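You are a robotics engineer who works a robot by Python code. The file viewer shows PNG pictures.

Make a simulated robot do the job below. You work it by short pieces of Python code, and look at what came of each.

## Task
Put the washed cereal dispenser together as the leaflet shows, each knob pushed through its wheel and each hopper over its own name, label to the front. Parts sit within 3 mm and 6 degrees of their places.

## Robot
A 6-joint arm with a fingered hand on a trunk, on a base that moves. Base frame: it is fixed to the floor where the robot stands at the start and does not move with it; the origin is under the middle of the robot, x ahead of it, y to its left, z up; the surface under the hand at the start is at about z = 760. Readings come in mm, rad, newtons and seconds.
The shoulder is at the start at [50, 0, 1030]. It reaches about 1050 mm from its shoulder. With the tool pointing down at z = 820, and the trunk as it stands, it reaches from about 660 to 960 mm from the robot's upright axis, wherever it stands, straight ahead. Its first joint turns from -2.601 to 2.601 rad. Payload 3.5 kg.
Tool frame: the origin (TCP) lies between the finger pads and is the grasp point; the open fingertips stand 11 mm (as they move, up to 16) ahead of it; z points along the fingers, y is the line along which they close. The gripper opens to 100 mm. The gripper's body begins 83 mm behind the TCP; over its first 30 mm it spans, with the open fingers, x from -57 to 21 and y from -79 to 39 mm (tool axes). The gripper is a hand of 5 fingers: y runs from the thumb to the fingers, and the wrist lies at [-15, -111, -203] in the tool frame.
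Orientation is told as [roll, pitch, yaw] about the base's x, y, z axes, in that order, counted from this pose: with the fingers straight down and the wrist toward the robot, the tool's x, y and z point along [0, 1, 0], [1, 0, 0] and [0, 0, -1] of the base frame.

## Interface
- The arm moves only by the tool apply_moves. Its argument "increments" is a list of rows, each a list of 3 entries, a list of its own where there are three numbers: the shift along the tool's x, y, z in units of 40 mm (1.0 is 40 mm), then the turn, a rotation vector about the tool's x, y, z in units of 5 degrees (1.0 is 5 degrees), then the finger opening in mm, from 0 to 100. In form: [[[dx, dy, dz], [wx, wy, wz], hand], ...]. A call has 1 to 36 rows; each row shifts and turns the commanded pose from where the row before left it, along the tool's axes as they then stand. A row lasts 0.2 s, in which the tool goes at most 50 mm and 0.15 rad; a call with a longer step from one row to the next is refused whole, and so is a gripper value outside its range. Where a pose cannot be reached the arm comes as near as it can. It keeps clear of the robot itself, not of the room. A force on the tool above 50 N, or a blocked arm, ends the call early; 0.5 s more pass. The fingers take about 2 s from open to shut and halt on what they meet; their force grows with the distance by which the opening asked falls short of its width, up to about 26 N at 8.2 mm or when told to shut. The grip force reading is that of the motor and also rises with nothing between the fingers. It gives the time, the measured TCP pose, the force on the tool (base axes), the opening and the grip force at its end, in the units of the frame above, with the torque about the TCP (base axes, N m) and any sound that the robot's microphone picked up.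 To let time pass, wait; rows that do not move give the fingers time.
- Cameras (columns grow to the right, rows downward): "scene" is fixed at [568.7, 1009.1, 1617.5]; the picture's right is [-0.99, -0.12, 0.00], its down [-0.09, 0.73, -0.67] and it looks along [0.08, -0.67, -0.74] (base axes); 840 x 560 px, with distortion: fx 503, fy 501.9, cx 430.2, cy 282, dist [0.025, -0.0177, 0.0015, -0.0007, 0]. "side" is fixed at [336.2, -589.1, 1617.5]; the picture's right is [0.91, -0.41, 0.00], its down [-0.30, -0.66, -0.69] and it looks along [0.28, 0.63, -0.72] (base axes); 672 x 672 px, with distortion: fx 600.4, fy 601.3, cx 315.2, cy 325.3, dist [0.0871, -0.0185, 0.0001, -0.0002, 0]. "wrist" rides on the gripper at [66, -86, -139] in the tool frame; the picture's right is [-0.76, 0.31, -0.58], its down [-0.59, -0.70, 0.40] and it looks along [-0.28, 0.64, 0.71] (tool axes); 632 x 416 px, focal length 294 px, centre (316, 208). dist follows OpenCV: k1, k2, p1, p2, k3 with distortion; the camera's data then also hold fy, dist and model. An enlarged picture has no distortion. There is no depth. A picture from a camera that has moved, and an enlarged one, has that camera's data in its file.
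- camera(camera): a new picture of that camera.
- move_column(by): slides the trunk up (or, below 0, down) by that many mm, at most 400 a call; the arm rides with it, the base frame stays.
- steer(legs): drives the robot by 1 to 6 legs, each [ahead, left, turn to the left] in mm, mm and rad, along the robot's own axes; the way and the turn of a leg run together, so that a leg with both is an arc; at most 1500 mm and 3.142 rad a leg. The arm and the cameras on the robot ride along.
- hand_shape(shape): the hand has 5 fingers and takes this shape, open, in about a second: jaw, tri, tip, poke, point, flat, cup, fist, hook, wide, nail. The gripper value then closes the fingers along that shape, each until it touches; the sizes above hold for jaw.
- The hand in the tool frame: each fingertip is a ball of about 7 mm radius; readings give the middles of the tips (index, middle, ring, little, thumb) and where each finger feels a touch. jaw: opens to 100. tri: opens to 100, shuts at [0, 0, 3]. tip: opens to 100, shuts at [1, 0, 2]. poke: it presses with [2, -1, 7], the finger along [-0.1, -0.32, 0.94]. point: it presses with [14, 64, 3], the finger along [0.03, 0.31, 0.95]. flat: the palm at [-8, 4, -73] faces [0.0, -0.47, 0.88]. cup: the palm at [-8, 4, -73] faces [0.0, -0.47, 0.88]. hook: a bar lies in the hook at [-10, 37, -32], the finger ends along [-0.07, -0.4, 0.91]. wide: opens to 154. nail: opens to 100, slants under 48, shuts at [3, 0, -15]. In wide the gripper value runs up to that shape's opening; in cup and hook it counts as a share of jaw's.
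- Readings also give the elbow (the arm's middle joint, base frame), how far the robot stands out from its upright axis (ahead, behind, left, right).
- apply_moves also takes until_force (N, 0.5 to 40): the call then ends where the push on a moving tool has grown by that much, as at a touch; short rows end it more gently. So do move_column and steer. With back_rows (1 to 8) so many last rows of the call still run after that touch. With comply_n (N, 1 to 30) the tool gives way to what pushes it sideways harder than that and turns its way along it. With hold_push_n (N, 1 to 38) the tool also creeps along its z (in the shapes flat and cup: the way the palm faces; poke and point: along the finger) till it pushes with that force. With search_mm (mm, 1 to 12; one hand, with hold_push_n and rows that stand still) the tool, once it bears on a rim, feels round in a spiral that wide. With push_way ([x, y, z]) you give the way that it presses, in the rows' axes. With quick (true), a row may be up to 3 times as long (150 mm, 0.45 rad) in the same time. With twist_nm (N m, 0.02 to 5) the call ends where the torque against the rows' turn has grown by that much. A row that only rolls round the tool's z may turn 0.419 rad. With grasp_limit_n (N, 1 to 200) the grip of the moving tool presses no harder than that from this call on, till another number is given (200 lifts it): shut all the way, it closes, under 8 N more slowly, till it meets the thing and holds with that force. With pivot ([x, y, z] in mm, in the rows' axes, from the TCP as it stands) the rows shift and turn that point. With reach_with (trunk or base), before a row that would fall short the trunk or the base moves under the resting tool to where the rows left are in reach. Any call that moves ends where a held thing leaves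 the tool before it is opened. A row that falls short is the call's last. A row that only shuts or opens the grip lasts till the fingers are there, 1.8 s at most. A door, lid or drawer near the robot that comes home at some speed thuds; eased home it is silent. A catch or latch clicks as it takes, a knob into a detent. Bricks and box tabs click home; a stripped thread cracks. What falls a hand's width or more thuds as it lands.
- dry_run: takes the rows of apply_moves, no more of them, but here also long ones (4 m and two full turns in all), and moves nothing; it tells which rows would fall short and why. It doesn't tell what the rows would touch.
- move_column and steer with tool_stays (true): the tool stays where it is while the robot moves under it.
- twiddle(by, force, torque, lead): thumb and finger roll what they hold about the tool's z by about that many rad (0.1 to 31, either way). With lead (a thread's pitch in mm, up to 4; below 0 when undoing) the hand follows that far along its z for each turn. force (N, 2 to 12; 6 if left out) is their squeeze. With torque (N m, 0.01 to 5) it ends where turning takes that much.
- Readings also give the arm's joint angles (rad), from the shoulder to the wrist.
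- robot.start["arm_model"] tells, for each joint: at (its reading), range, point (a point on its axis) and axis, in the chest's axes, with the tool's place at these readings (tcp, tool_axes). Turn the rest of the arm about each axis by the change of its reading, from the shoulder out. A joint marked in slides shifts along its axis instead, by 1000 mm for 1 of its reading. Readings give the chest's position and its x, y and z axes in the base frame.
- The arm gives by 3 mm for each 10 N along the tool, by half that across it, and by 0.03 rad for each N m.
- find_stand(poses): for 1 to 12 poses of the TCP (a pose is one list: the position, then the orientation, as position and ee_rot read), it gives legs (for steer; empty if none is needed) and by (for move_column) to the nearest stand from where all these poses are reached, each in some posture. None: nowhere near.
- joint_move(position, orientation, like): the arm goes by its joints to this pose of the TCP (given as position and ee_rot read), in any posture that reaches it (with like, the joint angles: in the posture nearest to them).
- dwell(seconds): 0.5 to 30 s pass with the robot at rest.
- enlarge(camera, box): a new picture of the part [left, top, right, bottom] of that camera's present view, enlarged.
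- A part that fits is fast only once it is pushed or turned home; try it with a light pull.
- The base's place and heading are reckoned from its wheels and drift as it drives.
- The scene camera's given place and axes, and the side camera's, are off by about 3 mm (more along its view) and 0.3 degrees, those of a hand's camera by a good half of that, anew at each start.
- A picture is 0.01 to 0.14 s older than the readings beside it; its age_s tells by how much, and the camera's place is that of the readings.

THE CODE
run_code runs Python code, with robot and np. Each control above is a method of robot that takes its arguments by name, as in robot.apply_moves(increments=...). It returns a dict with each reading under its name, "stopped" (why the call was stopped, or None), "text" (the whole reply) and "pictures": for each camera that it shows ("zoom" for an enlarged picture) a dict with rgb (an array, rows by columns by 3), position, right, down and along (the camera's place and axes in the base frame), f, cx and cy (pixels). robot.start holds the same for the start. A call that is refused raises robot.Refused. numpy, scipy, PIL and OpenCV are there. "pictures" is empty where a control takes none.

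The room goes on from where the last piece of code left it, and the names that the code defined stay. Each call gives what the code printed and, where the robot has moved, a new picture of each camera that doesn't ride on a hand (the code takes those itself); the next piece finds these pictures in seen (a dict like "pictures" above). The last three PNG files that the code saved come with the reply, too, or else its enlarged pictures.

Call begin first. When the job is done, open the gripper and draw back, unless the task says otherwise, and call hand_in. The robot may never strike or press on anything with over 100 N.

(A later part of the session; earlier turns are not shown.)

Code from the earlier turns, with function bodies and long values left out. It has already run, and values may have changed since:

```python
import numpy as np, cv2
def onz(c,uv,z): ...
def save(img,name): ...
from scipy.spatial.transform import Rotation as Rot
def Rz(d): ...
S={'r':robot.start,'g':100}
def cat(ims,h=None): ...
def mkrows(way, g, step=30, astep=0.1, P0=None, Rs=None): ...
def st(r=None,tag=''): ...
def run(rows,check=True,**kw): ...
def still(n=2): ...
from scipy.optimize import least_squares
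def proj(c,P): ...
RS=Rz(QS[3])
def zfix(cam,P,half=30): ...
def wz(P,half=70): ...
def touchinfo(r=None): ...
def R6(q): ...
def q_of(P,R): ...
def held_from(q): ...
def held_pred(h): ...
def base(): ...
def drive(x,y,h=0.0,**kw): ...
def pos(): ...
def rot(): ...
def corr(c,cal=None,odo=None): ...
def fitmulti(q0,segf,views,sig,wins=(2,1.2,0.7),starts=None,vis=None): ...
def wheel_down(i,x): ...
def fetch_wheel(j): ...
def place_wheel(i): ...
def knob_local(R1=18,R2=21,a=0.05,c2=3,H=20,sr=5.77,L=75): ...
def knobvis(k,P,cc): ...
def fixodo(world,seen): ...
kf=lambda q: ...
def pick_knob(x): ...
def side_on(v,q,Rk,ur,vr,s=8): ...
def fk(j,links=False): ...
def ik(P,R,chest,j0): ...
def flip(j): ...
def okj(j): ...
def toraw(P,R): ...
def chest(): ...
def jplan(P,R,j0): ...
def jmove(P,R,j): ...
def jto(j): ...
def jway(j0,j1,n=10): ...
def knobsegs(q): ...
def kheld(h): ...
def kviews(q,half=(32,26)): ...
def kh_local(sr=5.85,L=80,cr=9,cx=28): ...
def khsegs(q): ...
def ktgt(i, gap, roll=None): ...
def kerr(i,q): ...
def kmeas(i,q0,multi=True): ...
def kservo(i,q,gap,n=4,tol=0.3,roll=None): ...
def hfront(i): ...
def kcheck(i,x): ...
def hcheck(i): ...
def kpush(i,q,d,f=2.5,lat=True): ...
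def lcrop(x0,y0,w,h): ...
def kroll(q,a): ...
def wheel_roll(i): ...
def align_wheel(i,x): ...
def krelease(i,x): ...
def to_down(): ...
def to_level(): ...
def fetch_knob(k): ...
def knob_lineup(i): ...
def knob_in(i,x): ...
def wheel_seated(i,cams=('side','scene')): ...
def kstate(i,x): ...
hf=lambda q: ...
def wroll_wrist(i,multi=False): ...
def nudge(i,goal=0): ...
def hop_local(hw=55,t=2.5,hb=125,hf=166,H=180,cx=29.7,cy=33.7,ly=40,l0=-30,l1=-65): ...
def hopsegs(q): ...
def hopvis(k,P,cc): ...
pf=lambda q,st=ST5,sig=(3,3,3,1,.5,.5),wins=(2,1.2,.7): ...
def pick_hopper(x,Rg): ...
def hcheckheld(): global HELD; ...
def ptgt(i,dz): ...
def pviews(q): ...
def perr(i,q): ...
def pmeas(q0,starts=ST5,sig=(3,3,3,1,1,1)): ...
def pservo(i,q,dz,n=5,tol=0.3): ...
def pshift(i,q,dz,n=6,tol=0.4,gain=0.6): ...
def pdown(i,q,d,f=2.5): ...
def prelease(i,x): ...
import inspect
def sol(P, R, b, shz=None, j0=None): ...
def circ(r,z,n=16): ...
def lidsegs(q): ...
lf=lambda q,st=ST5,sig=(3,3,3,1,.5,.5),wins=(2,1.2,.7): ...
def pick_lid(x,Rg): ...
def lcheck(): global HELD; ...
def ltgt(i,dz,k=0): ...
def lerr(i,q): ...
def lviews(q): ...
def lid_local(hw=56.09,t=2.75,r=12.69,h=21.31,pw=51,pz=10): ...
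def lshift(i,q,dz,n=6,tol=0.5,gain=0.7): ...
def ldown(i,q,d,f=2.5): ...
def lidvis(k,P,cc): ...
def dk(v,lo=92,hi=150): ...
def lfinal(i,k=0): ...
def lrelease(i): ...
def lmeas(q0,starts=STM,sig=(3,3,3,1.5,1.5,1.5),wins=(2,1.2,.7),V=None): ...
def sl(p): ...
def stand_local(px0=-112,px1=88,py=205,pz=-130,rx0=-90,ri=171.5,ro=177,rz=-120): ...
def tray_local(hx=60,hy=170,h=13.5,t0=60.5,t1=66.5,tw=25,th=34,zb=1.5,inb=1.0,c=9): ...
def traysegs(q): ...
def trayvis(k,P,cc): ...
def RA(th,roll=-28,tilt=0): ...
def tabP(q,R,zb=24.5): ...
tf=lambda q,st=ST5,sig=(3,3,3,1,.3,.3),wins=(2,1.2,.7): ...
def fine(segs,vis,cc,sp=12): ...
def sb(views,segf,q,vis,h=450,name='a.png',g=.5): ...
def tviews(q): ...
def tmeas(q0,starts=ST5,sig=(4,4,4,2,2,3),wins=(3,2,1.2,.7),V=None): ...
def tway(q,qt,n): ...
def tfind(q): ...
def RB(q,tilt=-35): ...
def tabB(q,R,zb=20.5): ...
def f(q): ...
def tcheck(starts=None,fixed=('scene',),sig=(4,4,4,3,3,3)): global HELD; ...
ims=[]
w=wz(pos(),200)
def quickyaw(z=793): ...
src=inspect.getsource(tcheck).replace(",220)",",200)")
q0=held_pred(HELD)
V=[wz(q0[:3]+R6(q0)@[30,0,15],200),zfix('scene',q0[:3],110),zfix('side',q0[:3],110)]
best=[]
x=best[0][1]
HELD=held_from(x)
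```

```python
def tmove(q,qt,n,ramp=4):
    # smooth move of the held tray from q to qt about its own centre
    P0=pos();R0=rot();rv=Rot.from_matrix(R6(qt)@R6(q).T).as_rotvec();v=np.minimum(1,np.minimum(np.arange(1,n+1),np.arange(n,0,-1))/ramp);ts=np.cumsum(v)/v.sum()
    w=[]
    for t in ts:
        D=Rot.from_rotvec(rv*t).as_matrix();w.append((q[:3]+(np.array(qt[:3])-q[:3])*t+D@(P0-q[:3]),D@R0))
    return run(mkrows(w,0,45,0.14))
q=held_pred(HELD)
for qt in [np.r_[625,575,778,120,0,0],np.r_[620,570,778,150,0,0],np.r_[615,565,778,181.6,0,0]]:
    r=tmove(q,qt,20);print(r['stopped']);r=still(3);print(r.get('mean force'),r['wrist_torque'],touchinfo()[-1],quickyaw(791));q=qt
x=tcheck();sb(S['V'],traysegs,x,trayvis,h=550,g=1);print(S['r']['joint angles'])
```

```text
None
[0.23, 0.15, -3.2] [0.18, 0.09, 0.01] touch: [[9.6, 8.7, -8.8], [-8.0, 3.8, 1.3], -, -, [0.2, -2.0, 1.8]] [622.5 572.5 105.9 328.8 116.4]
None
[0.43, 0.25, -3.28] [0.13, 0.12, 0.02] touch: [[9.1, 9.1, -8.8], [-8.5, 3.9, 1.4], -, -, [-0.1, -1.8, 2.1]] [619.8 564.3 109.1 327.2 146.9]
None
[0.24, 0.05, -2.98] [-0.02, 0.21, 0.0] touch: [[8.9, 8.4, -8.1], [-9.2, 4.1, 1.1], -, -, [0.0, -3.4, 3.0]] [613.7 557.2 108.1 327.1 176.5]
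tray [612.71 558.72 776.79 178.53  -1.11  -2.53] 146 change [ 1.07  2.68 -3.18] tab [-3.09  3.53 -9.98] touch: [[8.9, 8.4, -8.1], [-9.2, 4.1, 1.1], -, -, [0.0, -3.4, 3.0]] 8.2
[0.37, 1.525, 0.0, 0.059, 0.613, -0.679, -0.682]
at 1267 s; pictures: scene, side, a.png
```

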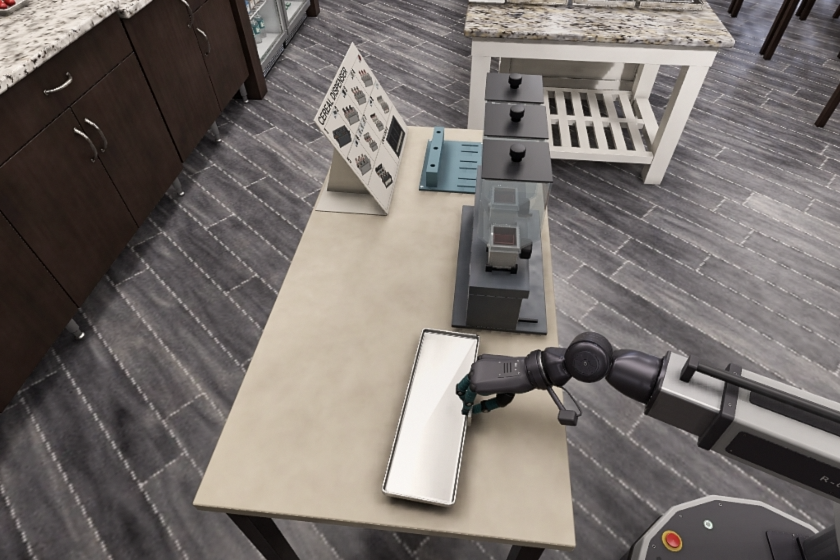

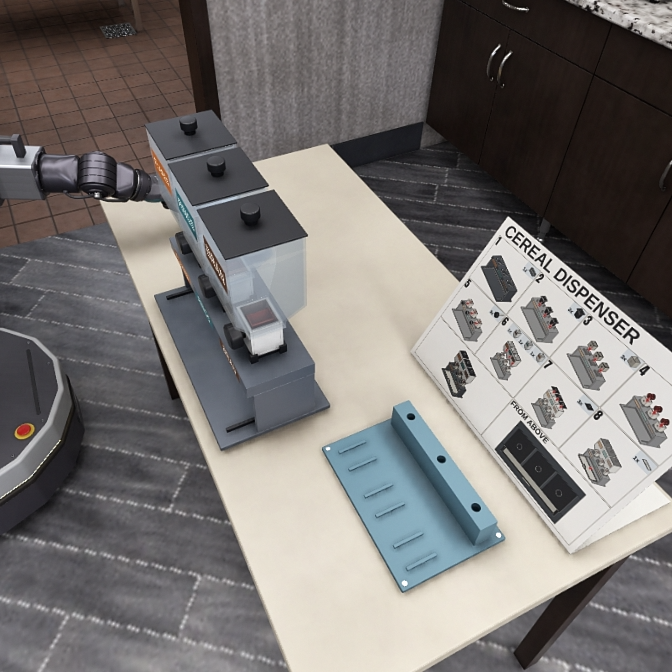

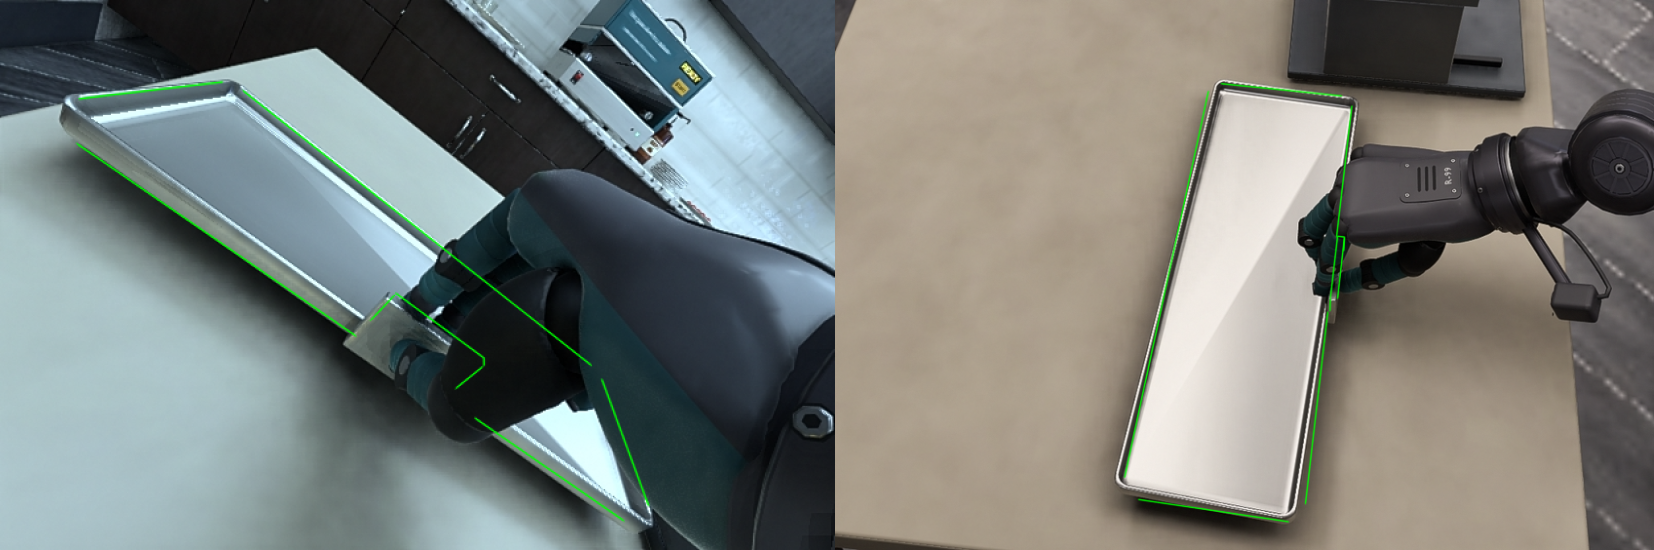

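```python
q=held_pred(HELD);qt=q.copy();qt[:3]=[590,570,792];tmove(q,qt,8,2)
drive(-280,215,0,tool_stays=True);r=still(4);st();print(touchinfo()[-1],quickyaw(805),S['r']['joint angles'])
w=wz(pos()+[30,0,0],200);V=[w,zfix('scene',held_pred(HELD)[:3],110)]
save(cat([v['rgb'] for v in V],550),'a.png')
```

```text
base [-283.7   234.3    -0.01] None
 p [532.1, 573.4, 815.7] e [  3.7 -19.7   0.6] F [-0.5, 0.6, -2.1] op 8.9 gf 26.1 stop None
touch: [[8.9, 8.4, -8.3], [-6.6, 3.7, -0.4], -, -, [-0.2, -1.9, 2.0]] [596.3 561.7 100.9 327.8 175.2] [-0.496, 1.557, 0.0, 0.192, -0.557, -0.684, 0.759]
at 1280 s; pictures: scene, side, a.png
```

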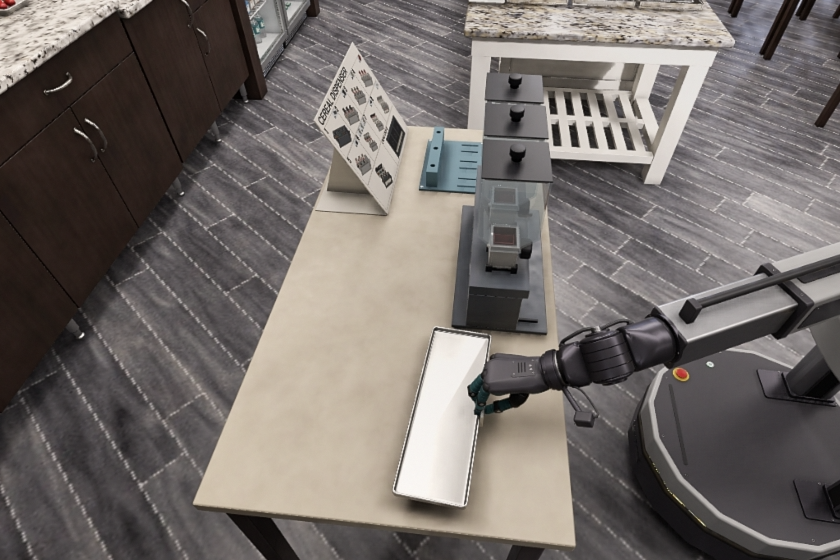

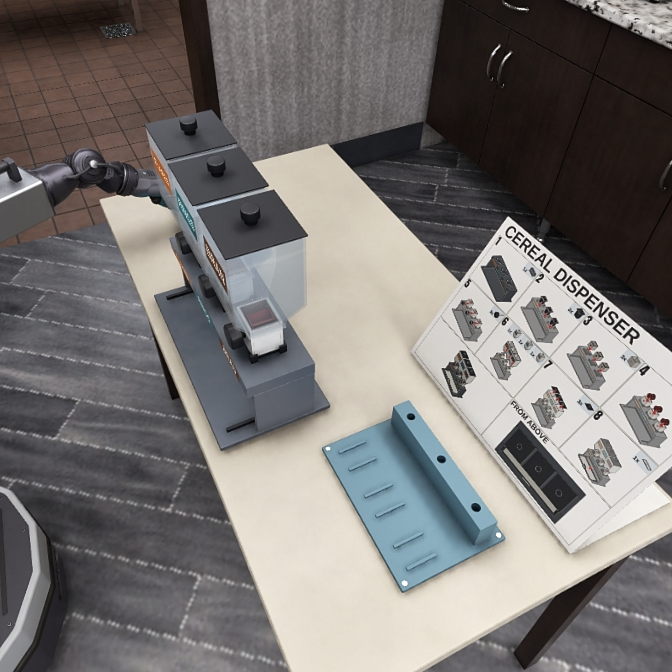

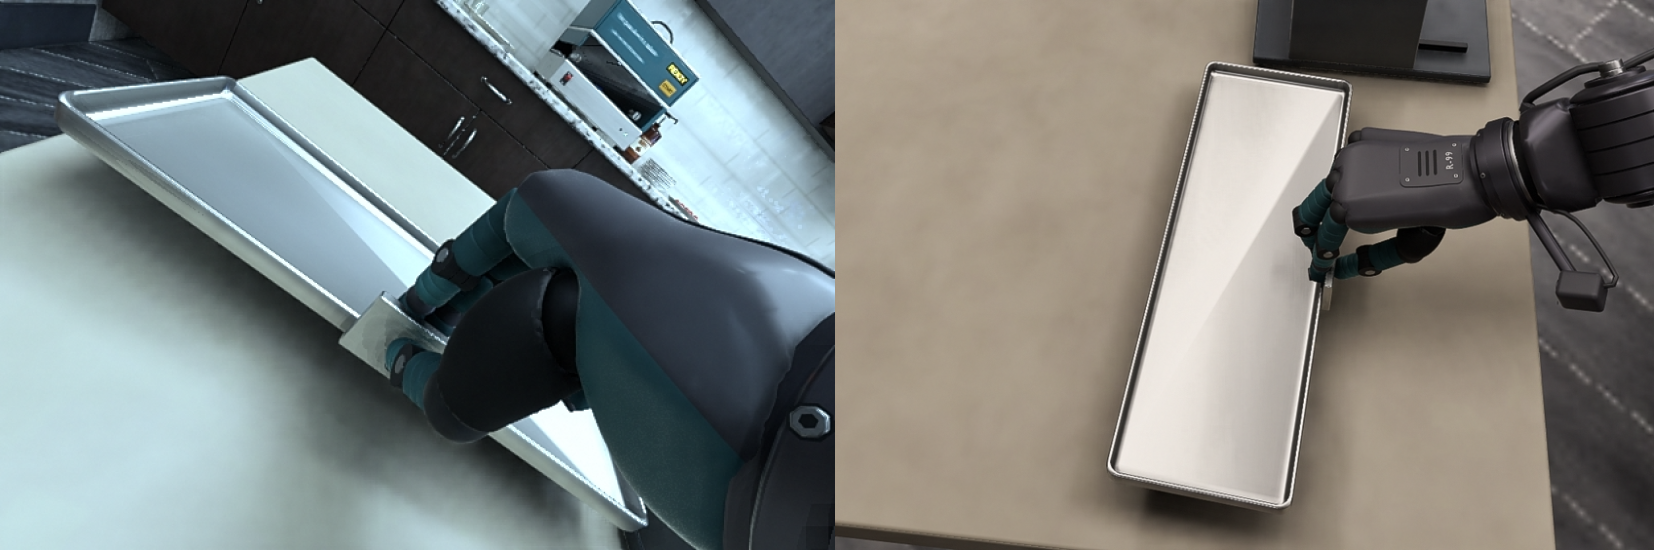

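```python
q=held_pred(HELD);print(q);qt=q.copy();qt[:3]=[455,565,795];qt[3]+=5;tmove(q,qt,20);still(4);print(touchinfo()[-1])
q0=held_pred(HELD);V=[zfix('scene',q0[:3],125),zfix('side',q0[:3],90)];print(q0)
sb(V,traysegs,q0,trayvis,h=670,g=1);save(cat([v['rgb'] for v in V],670),'b.png')
```

```text
[589.86 572.12 791.1  178.02  -1.    -2.53]
touch: [[8.9, 8.3, -7.9], [-10.0, 3.1, 0.3], -, -, [-1.4, -2.4, 1.6]]
[ 456.38  564.69  797.16 -176.94   -0.83   -2.57]
at 1286 s; pictures: scene, side, a.png, b.png
```

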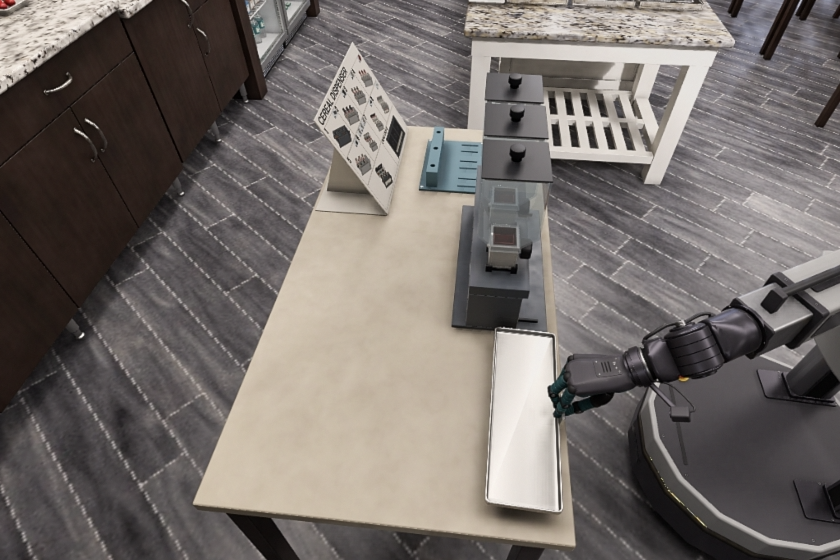

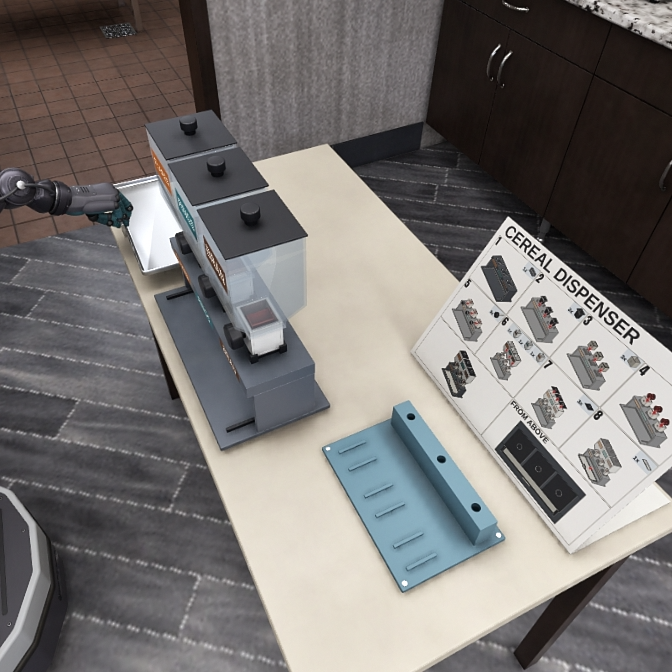

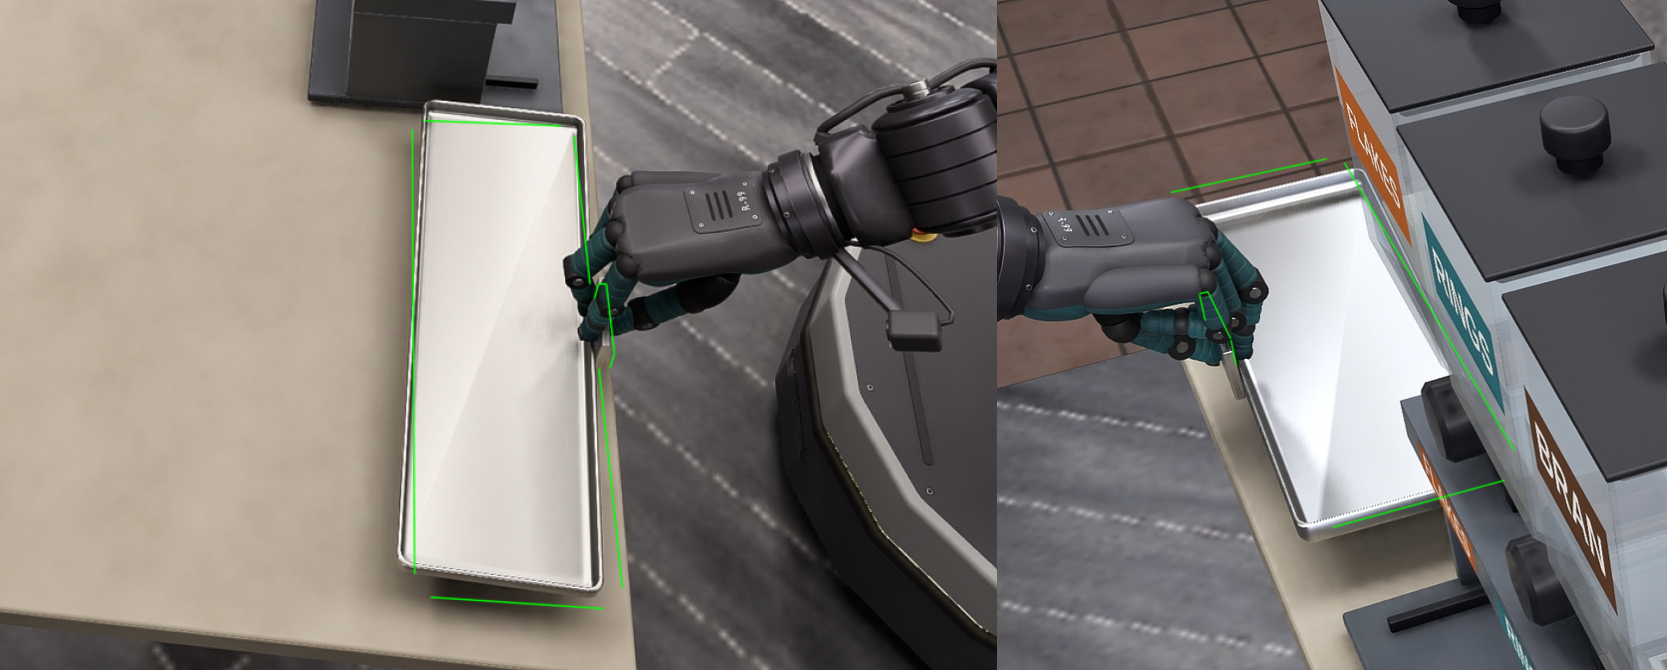

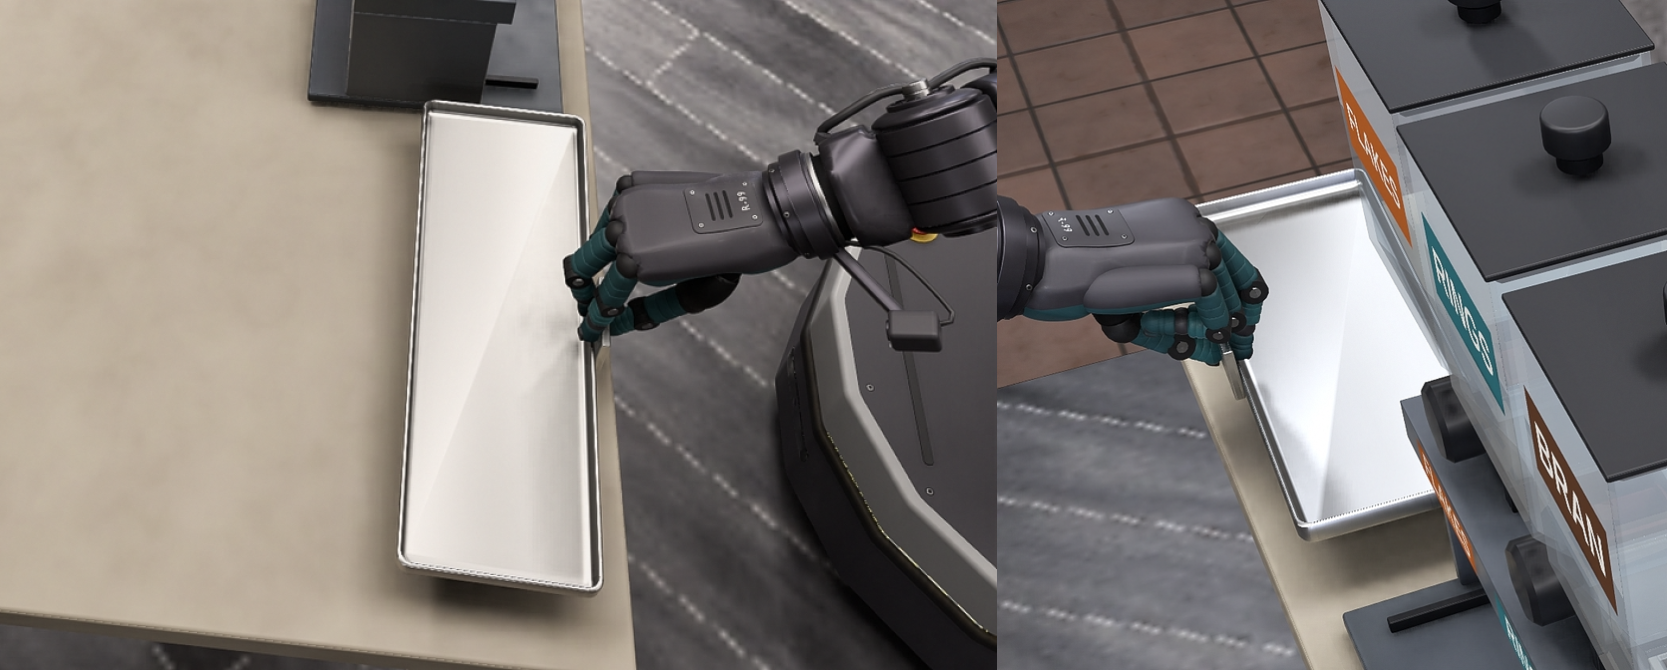

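```python
CN={'RR':(-58,168,12.7),'FR':(58,168,12.7),'FL':(58,-168,12.7),'RL':(-58,-168,12.7)}
def pnp(obs,q0,sig=(30,30,30,20,20,20)):
    def f(q): return np.concatenate([(proj(corr(c),[np.array(CN[n])@R6(q).T+q[:3]])[0]-np.array(uv))/1.5 for c,n,uv in obs]+[(q-q0)/sig])
    s=least_squares(f,q0);print('res',np.round(s.fun[:-6]*1.5,1));return s.x
k1=V[0]['rgb'].shape[0]/670;k2=V[1]['rgb'].shape[0]/670
obs=[(V[0],n,(a*k1,b*k1)) for n,(a,b) in dict(RR=(425,102),FR=(582,118),FL=(601,586),RL=(400,562)).items()]+[(V[1],n,((a-997)*k2,b*k2)) for n,(a,b) in dict(RL=(1357,170),FR=(1302,524)).items()]
x0=pnp(obs,q0);print(x0)
x,_=fitmulti(x0,traysegs,V,(2,2,2,1,1,1.5),wins=(1.5,1,.7),vis=trayvis,starts=[(0,0,0)]);print(x,S['sc'])
sb(V,traysegs,x,trayvis,h=670,g=1)
```

```text
res [-0.3  0.2  0.1 -1.8  1.8  1.2  0.7  0.6  2.6 -0.7 -0.1  0.8]
[ 457.58  552.74  797.   -179.84    0.55   -1.64]
[ 458.04  553.76  795.79 -179.63    0.55    0.01] [185]
at 1286 s; pictures: a.png
```

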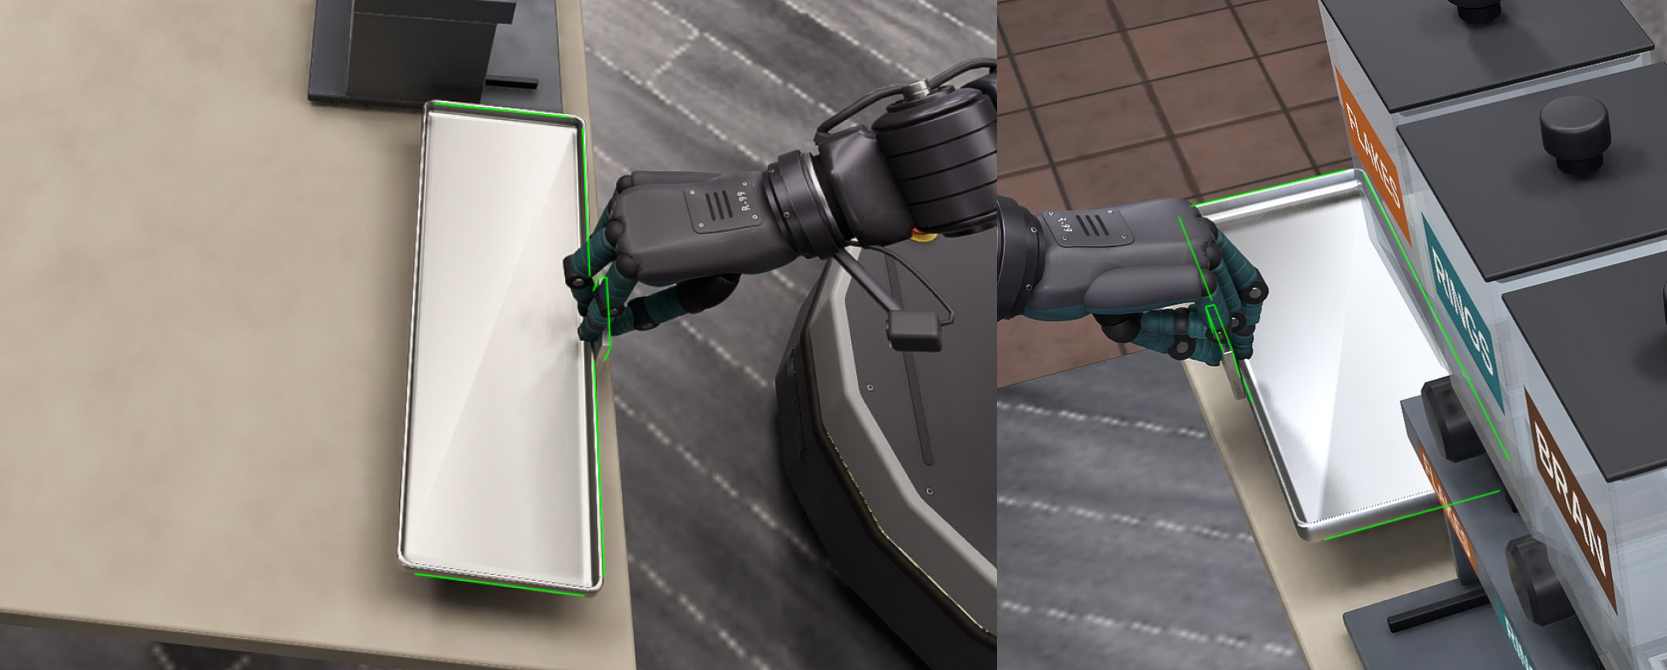

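```python
xs=x0.copy();xs[5]=-1.0;xs[3]%=360;HELD=held_from(xs)
qt=np.r_[425,553,800,181.6,0,0];tmove(xs,qt,10,3);still(2)
drive(-320,234,base()[2]);still(3);print(touchinfo()[-1])
q=held_pred(HELD);print(q);qt=q.copy();qt[:3]=[383,545,800];qt[3:]=181.6,0,0;tmove(q,qt,8,3);still(3);print(touchinfo()[-1],S['r']['joint angles'])
q0=held_pred(HELD);V=[zfix('scene',q0[:3],125),zfix('side',q0[:3],90)];print(q0)
sb(V,traysegs,q0,trayvis,h=670,g=1)
```

```text
base [-318.9   229.7    -0.02] None
touch: [[7.9, 8.2, -7.5], [-10.2, 3.5, 1.1], -, -, [-0.9, -2.9, 1.8]]
[ 389.74  551.85  798.37 -178.34    0.12    0.05]
touch: [[8.5, 8.2, -7.2], [-8.3, 4.4, 0.8], -, -, [-1.0, -2.2, 1.4]] [-0.581, 1.56, 0.0, 0.023, -0.538, -0.658, 0.728]
[ 382.55  544.24  799.87 -178.34    0.12    0.05]
at 1293 s; pictures: scene, side, a.png
```

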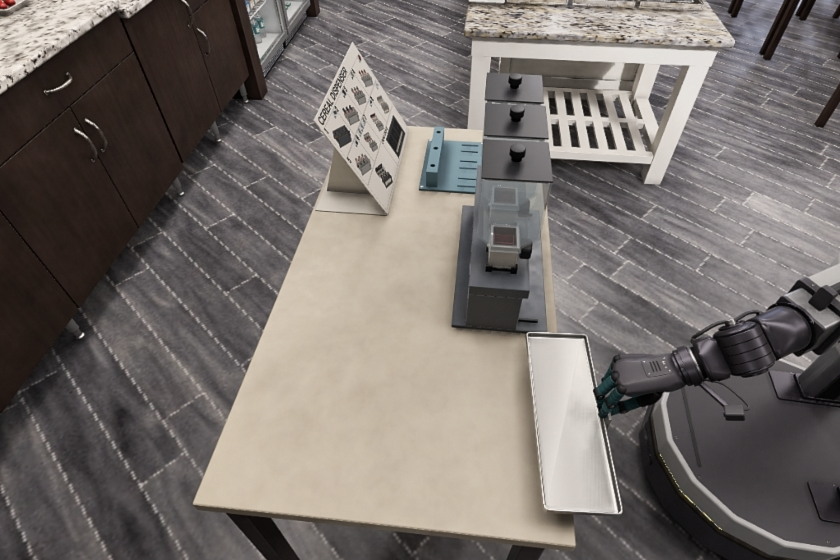

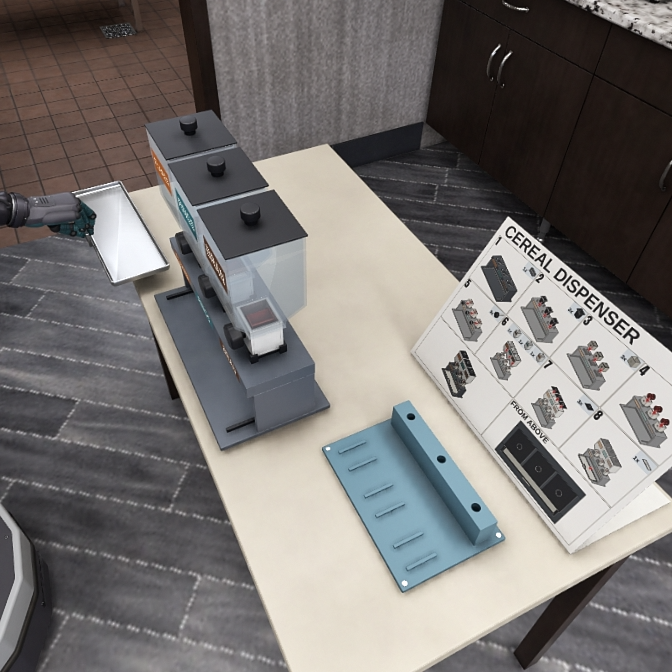

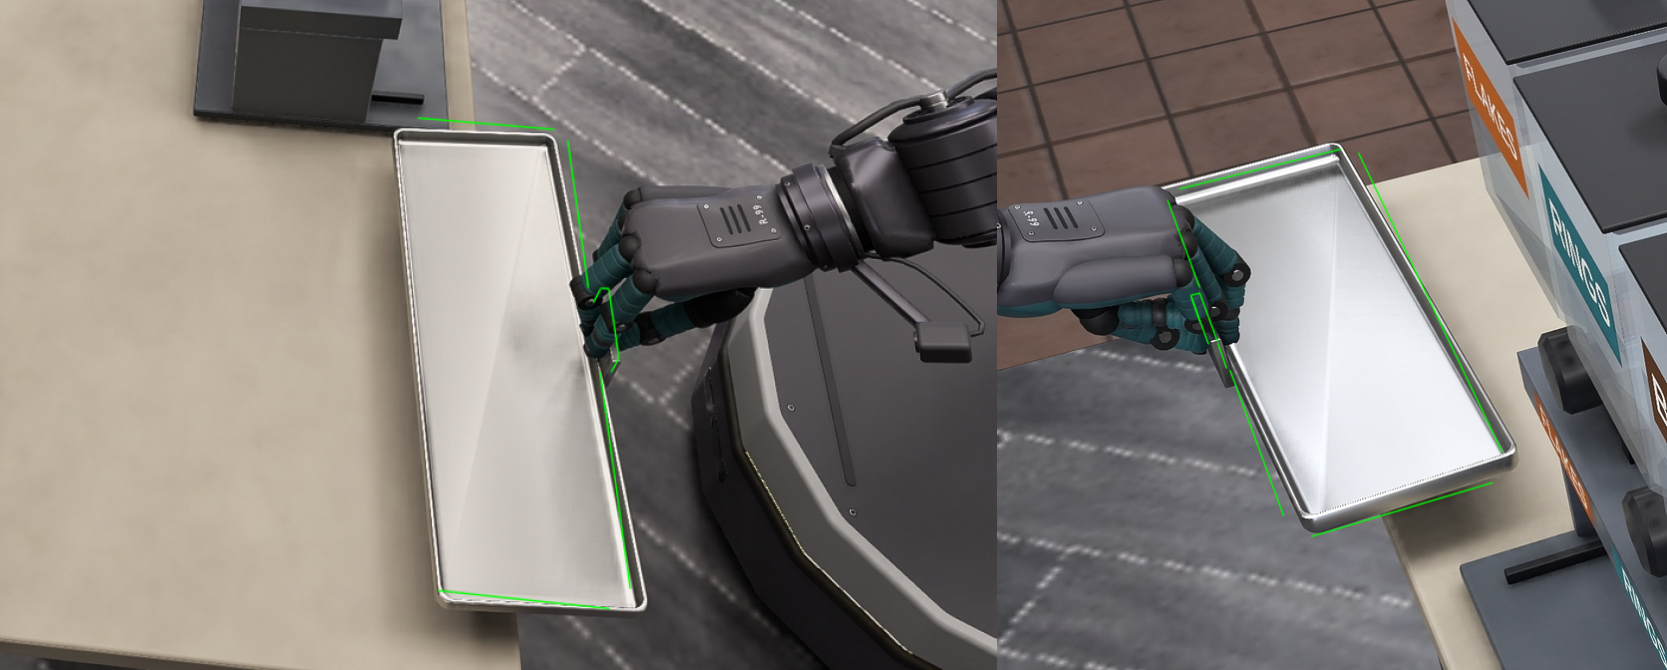

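```python
k1=V[0]['rgb'].shape[0]/670;k2=V[1]['rgb'].shape[0]/670
obs=[(V[0],n,(a*k1,b*k1)) for n,(a,b) in dict(RR=(395,130),FR=(555,135),FL=(646,606),RL=(438,598)).items()]+[(V[1],n,((a-997)*k2,b*k2)) for n,(a,b) in dict(RL=(1340,145),FR=(1307,516),RR=(1516,451)).items()]
x0=pnp(obs,q0);print(x0)
def tfit(q0,V=None,big=False):
    V=V or [zfix('scene',q0[:3],125),zfix('side',q0[:3],110)];S['V']=V;res=[]
    for dy in ((-3,-1.5,0,1.5,3) if big else (-1,0,1)):
        D=Rz(dy)@R6(q0);tb=q0[:3]+R6(q0)@[63,0,22];q1=q_of(tb-D@[63,0,22],D);q1[3]%=360
        x,_=fitmulti(q1,traysegs,V,(3,3,3,1.5,1.5,2),wins=(2,1.2,.7),vis=trayvis,starts=[(0,0,0),(0,2,0),(0,-2,0),(0,0,2),(0,0,-2)]);res.append((S['sc'][0],x))
    res.sort(key=lambda r:-r[0]);S['sc']=[r[0] for r in res];return res[0][1]
print(tfit(x0,V),S['sc'])
still(5);print(touchinfo()[-1]);x=tfit(x0,big=True);print(x,S['sc'])
sb(S['V'],traysegs,x,trayvis,h=670,g=1)
```

```text
res [-0.6 -0.9 -2.  -1.4 -1.1  1.5  0.9  0.2 -0.7 -0.6 -1.9  0.1  0.9  1. ]
[ 383.02  550.04  799.35 -175.57   -0.31   -1.67]
[382.3  550.3  799.97 184.53  -0.42  -0.69] [290, 250, 222]
touch: [[10.3, 9.5, -7.8], [-8.1, 3.3, 0.8], -, -, [0.2, -2.5, 1.1]]
[382.47 550.25 800.24 184.78  -0.13  -1.78] [252, 216, 171, 164, 120]
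at 1294 s; pictures: scene, side, a.png
```

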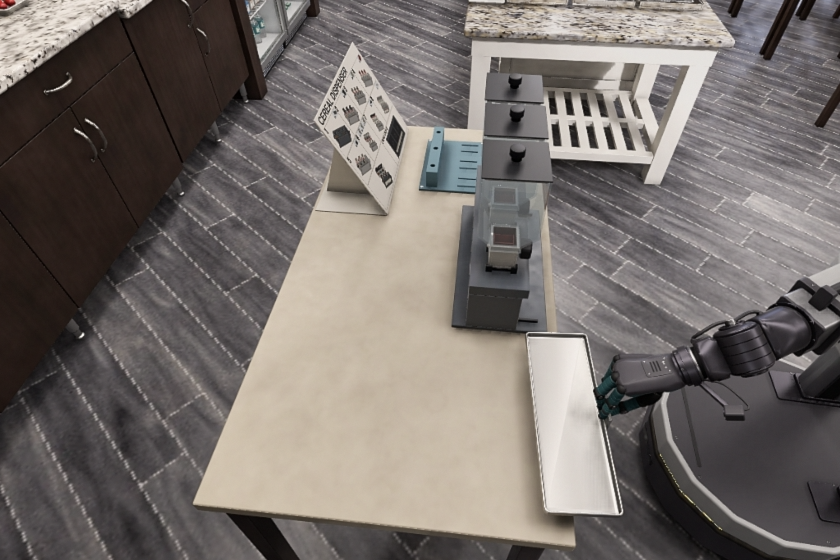

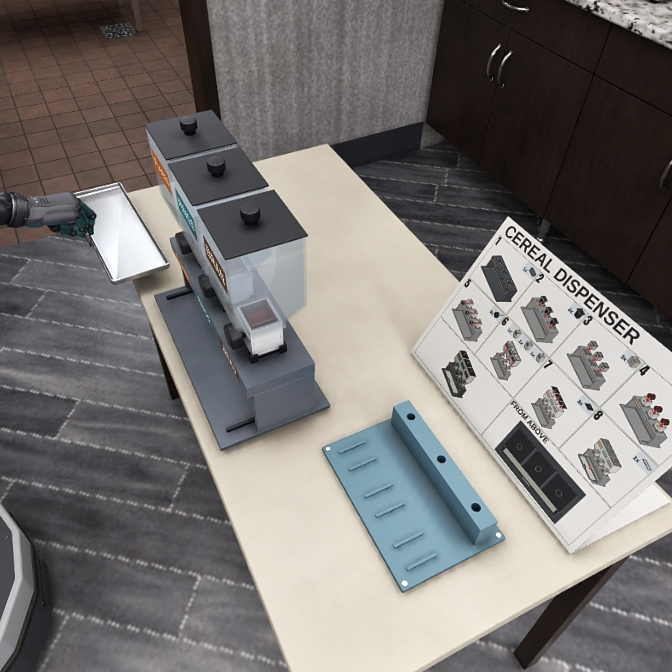

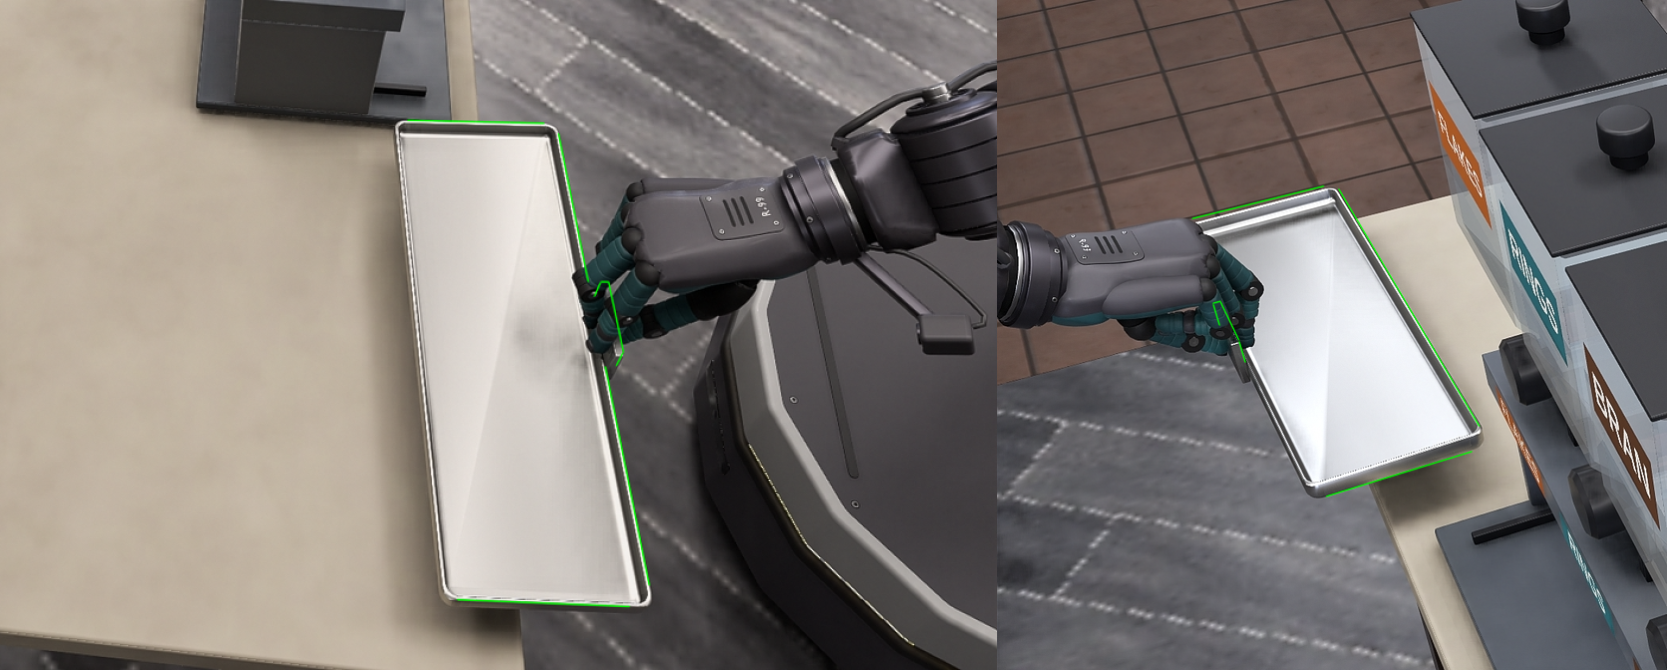

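```python
HELD=held_from(x);qt=np.r_[381,550,800,181.6,0,-1];tmove(x,qt,8,3);still(3)
b=base();r=drive(b[0]+2,b[1]-130,b[2],until_force=4);print(r['time']);still(3);print(touchinfo()[-1])
q0=held_pred(HELD);q0[3]%=360;x=tfit(q0,big=True);print(q0,x,S['sc'])
sb(S['V'],traysegs,x,trayvis,h=670,g=1)
```

```text
base [-316.1   104.7    -0.01] None
1300.1
touch: [[9.7, 9.6, -8.5], [-8.5, 3.5, -0.7], -, -, [1.3, -2.6, 1.9]]
[383.28 428.31 799.99 181.7   -0.04  -1.2 ] [382.76 424.78 797.15 178.7   -0.7   -0.7 ] [243, 233, 144, 114, 82]
at 1301 s; pictures: scene, side, a.png
```

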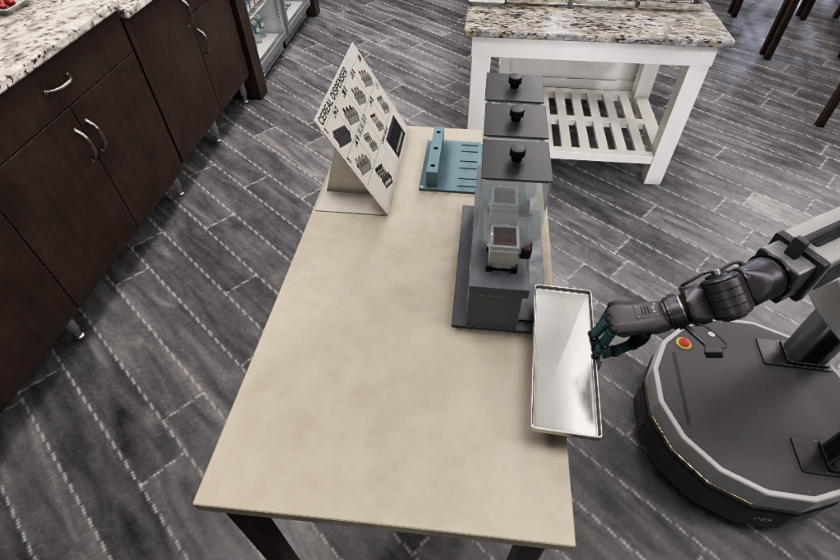

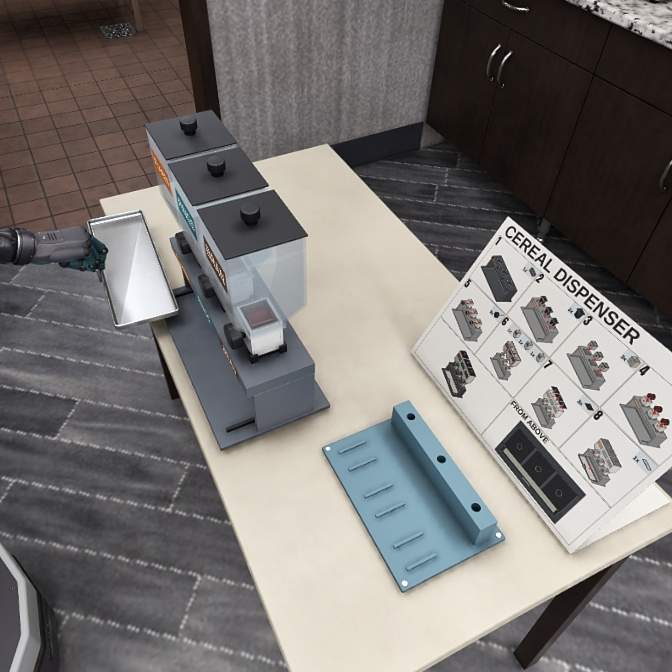

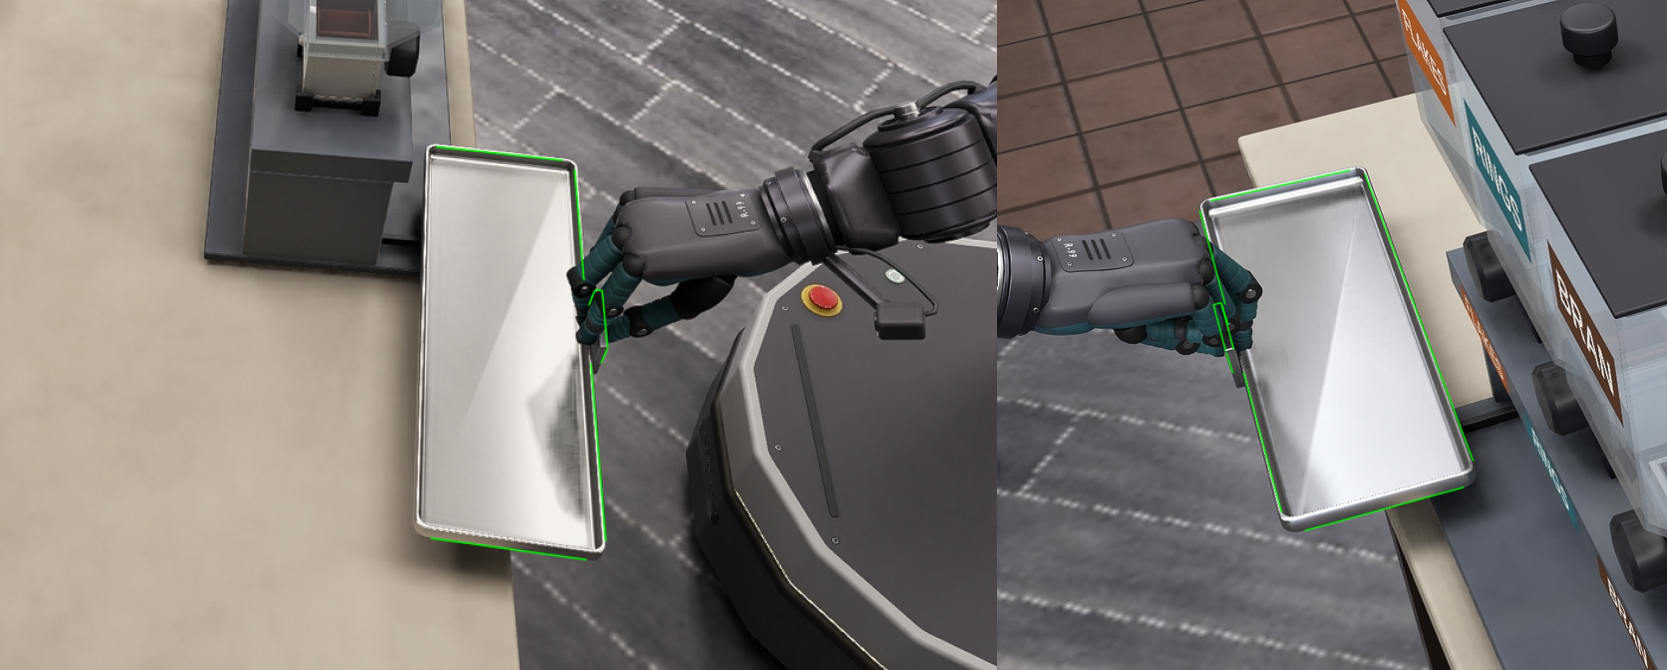

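```python
HELD=held_from(x)
b=base();r=drive(b[0]+5,b[1]-270,b[2],until_force=4);still(5);print(touchinfo()[-1])
def terr(q):
    R=RS.T@R6(q)@Rz(180);c=sl(q[:3])-[-25,0,-126];cs=[sl(q[:3]+R6(q)@[a,b,0])-[0,0,-126] for a,b in [(-60,-170),(-60,170),(60,-170),(60,170)]]
    print(' centre',c,'yaw',round(np.degrees(np.arctan2(R[1,0],R[0,0])),2),'RL',cs[0],'RR',cs[1],'FL',cs[2],'FR',cs[3]);return c
q0=held_pred(HELD);q0[3]%=360;x=tfit(q0,big=True);print(q0,x,S['sc']);terr(x)
sb(S['V'],traysegs,x,trayvis,h=670,g=1)
```

```text
base [-311.9  -164.9    -0.02] None
touch: [[8.8, 9.4, -8.2], [-8.9, 4.5, -0.2], -, -, [-0.3, -2.1, 2.0]]
[388.2  149.54 797.84 178.55  -0.75  -0.7 ] [387.68 150.04 794.09 177.58  -0.02  -0.36] [295, 280, 176, 129, 127]
 centre [-109.14   -3.82   21.54] yaw -4.0 RL [-62.43 161.58  21.21] RR [ -86.14 -177.59   21.12] FL [-182.14  169.95   21.97] FR [-205.85 -169.22   21.87]
at 1308 s; pictures: scene, side, a.png
```

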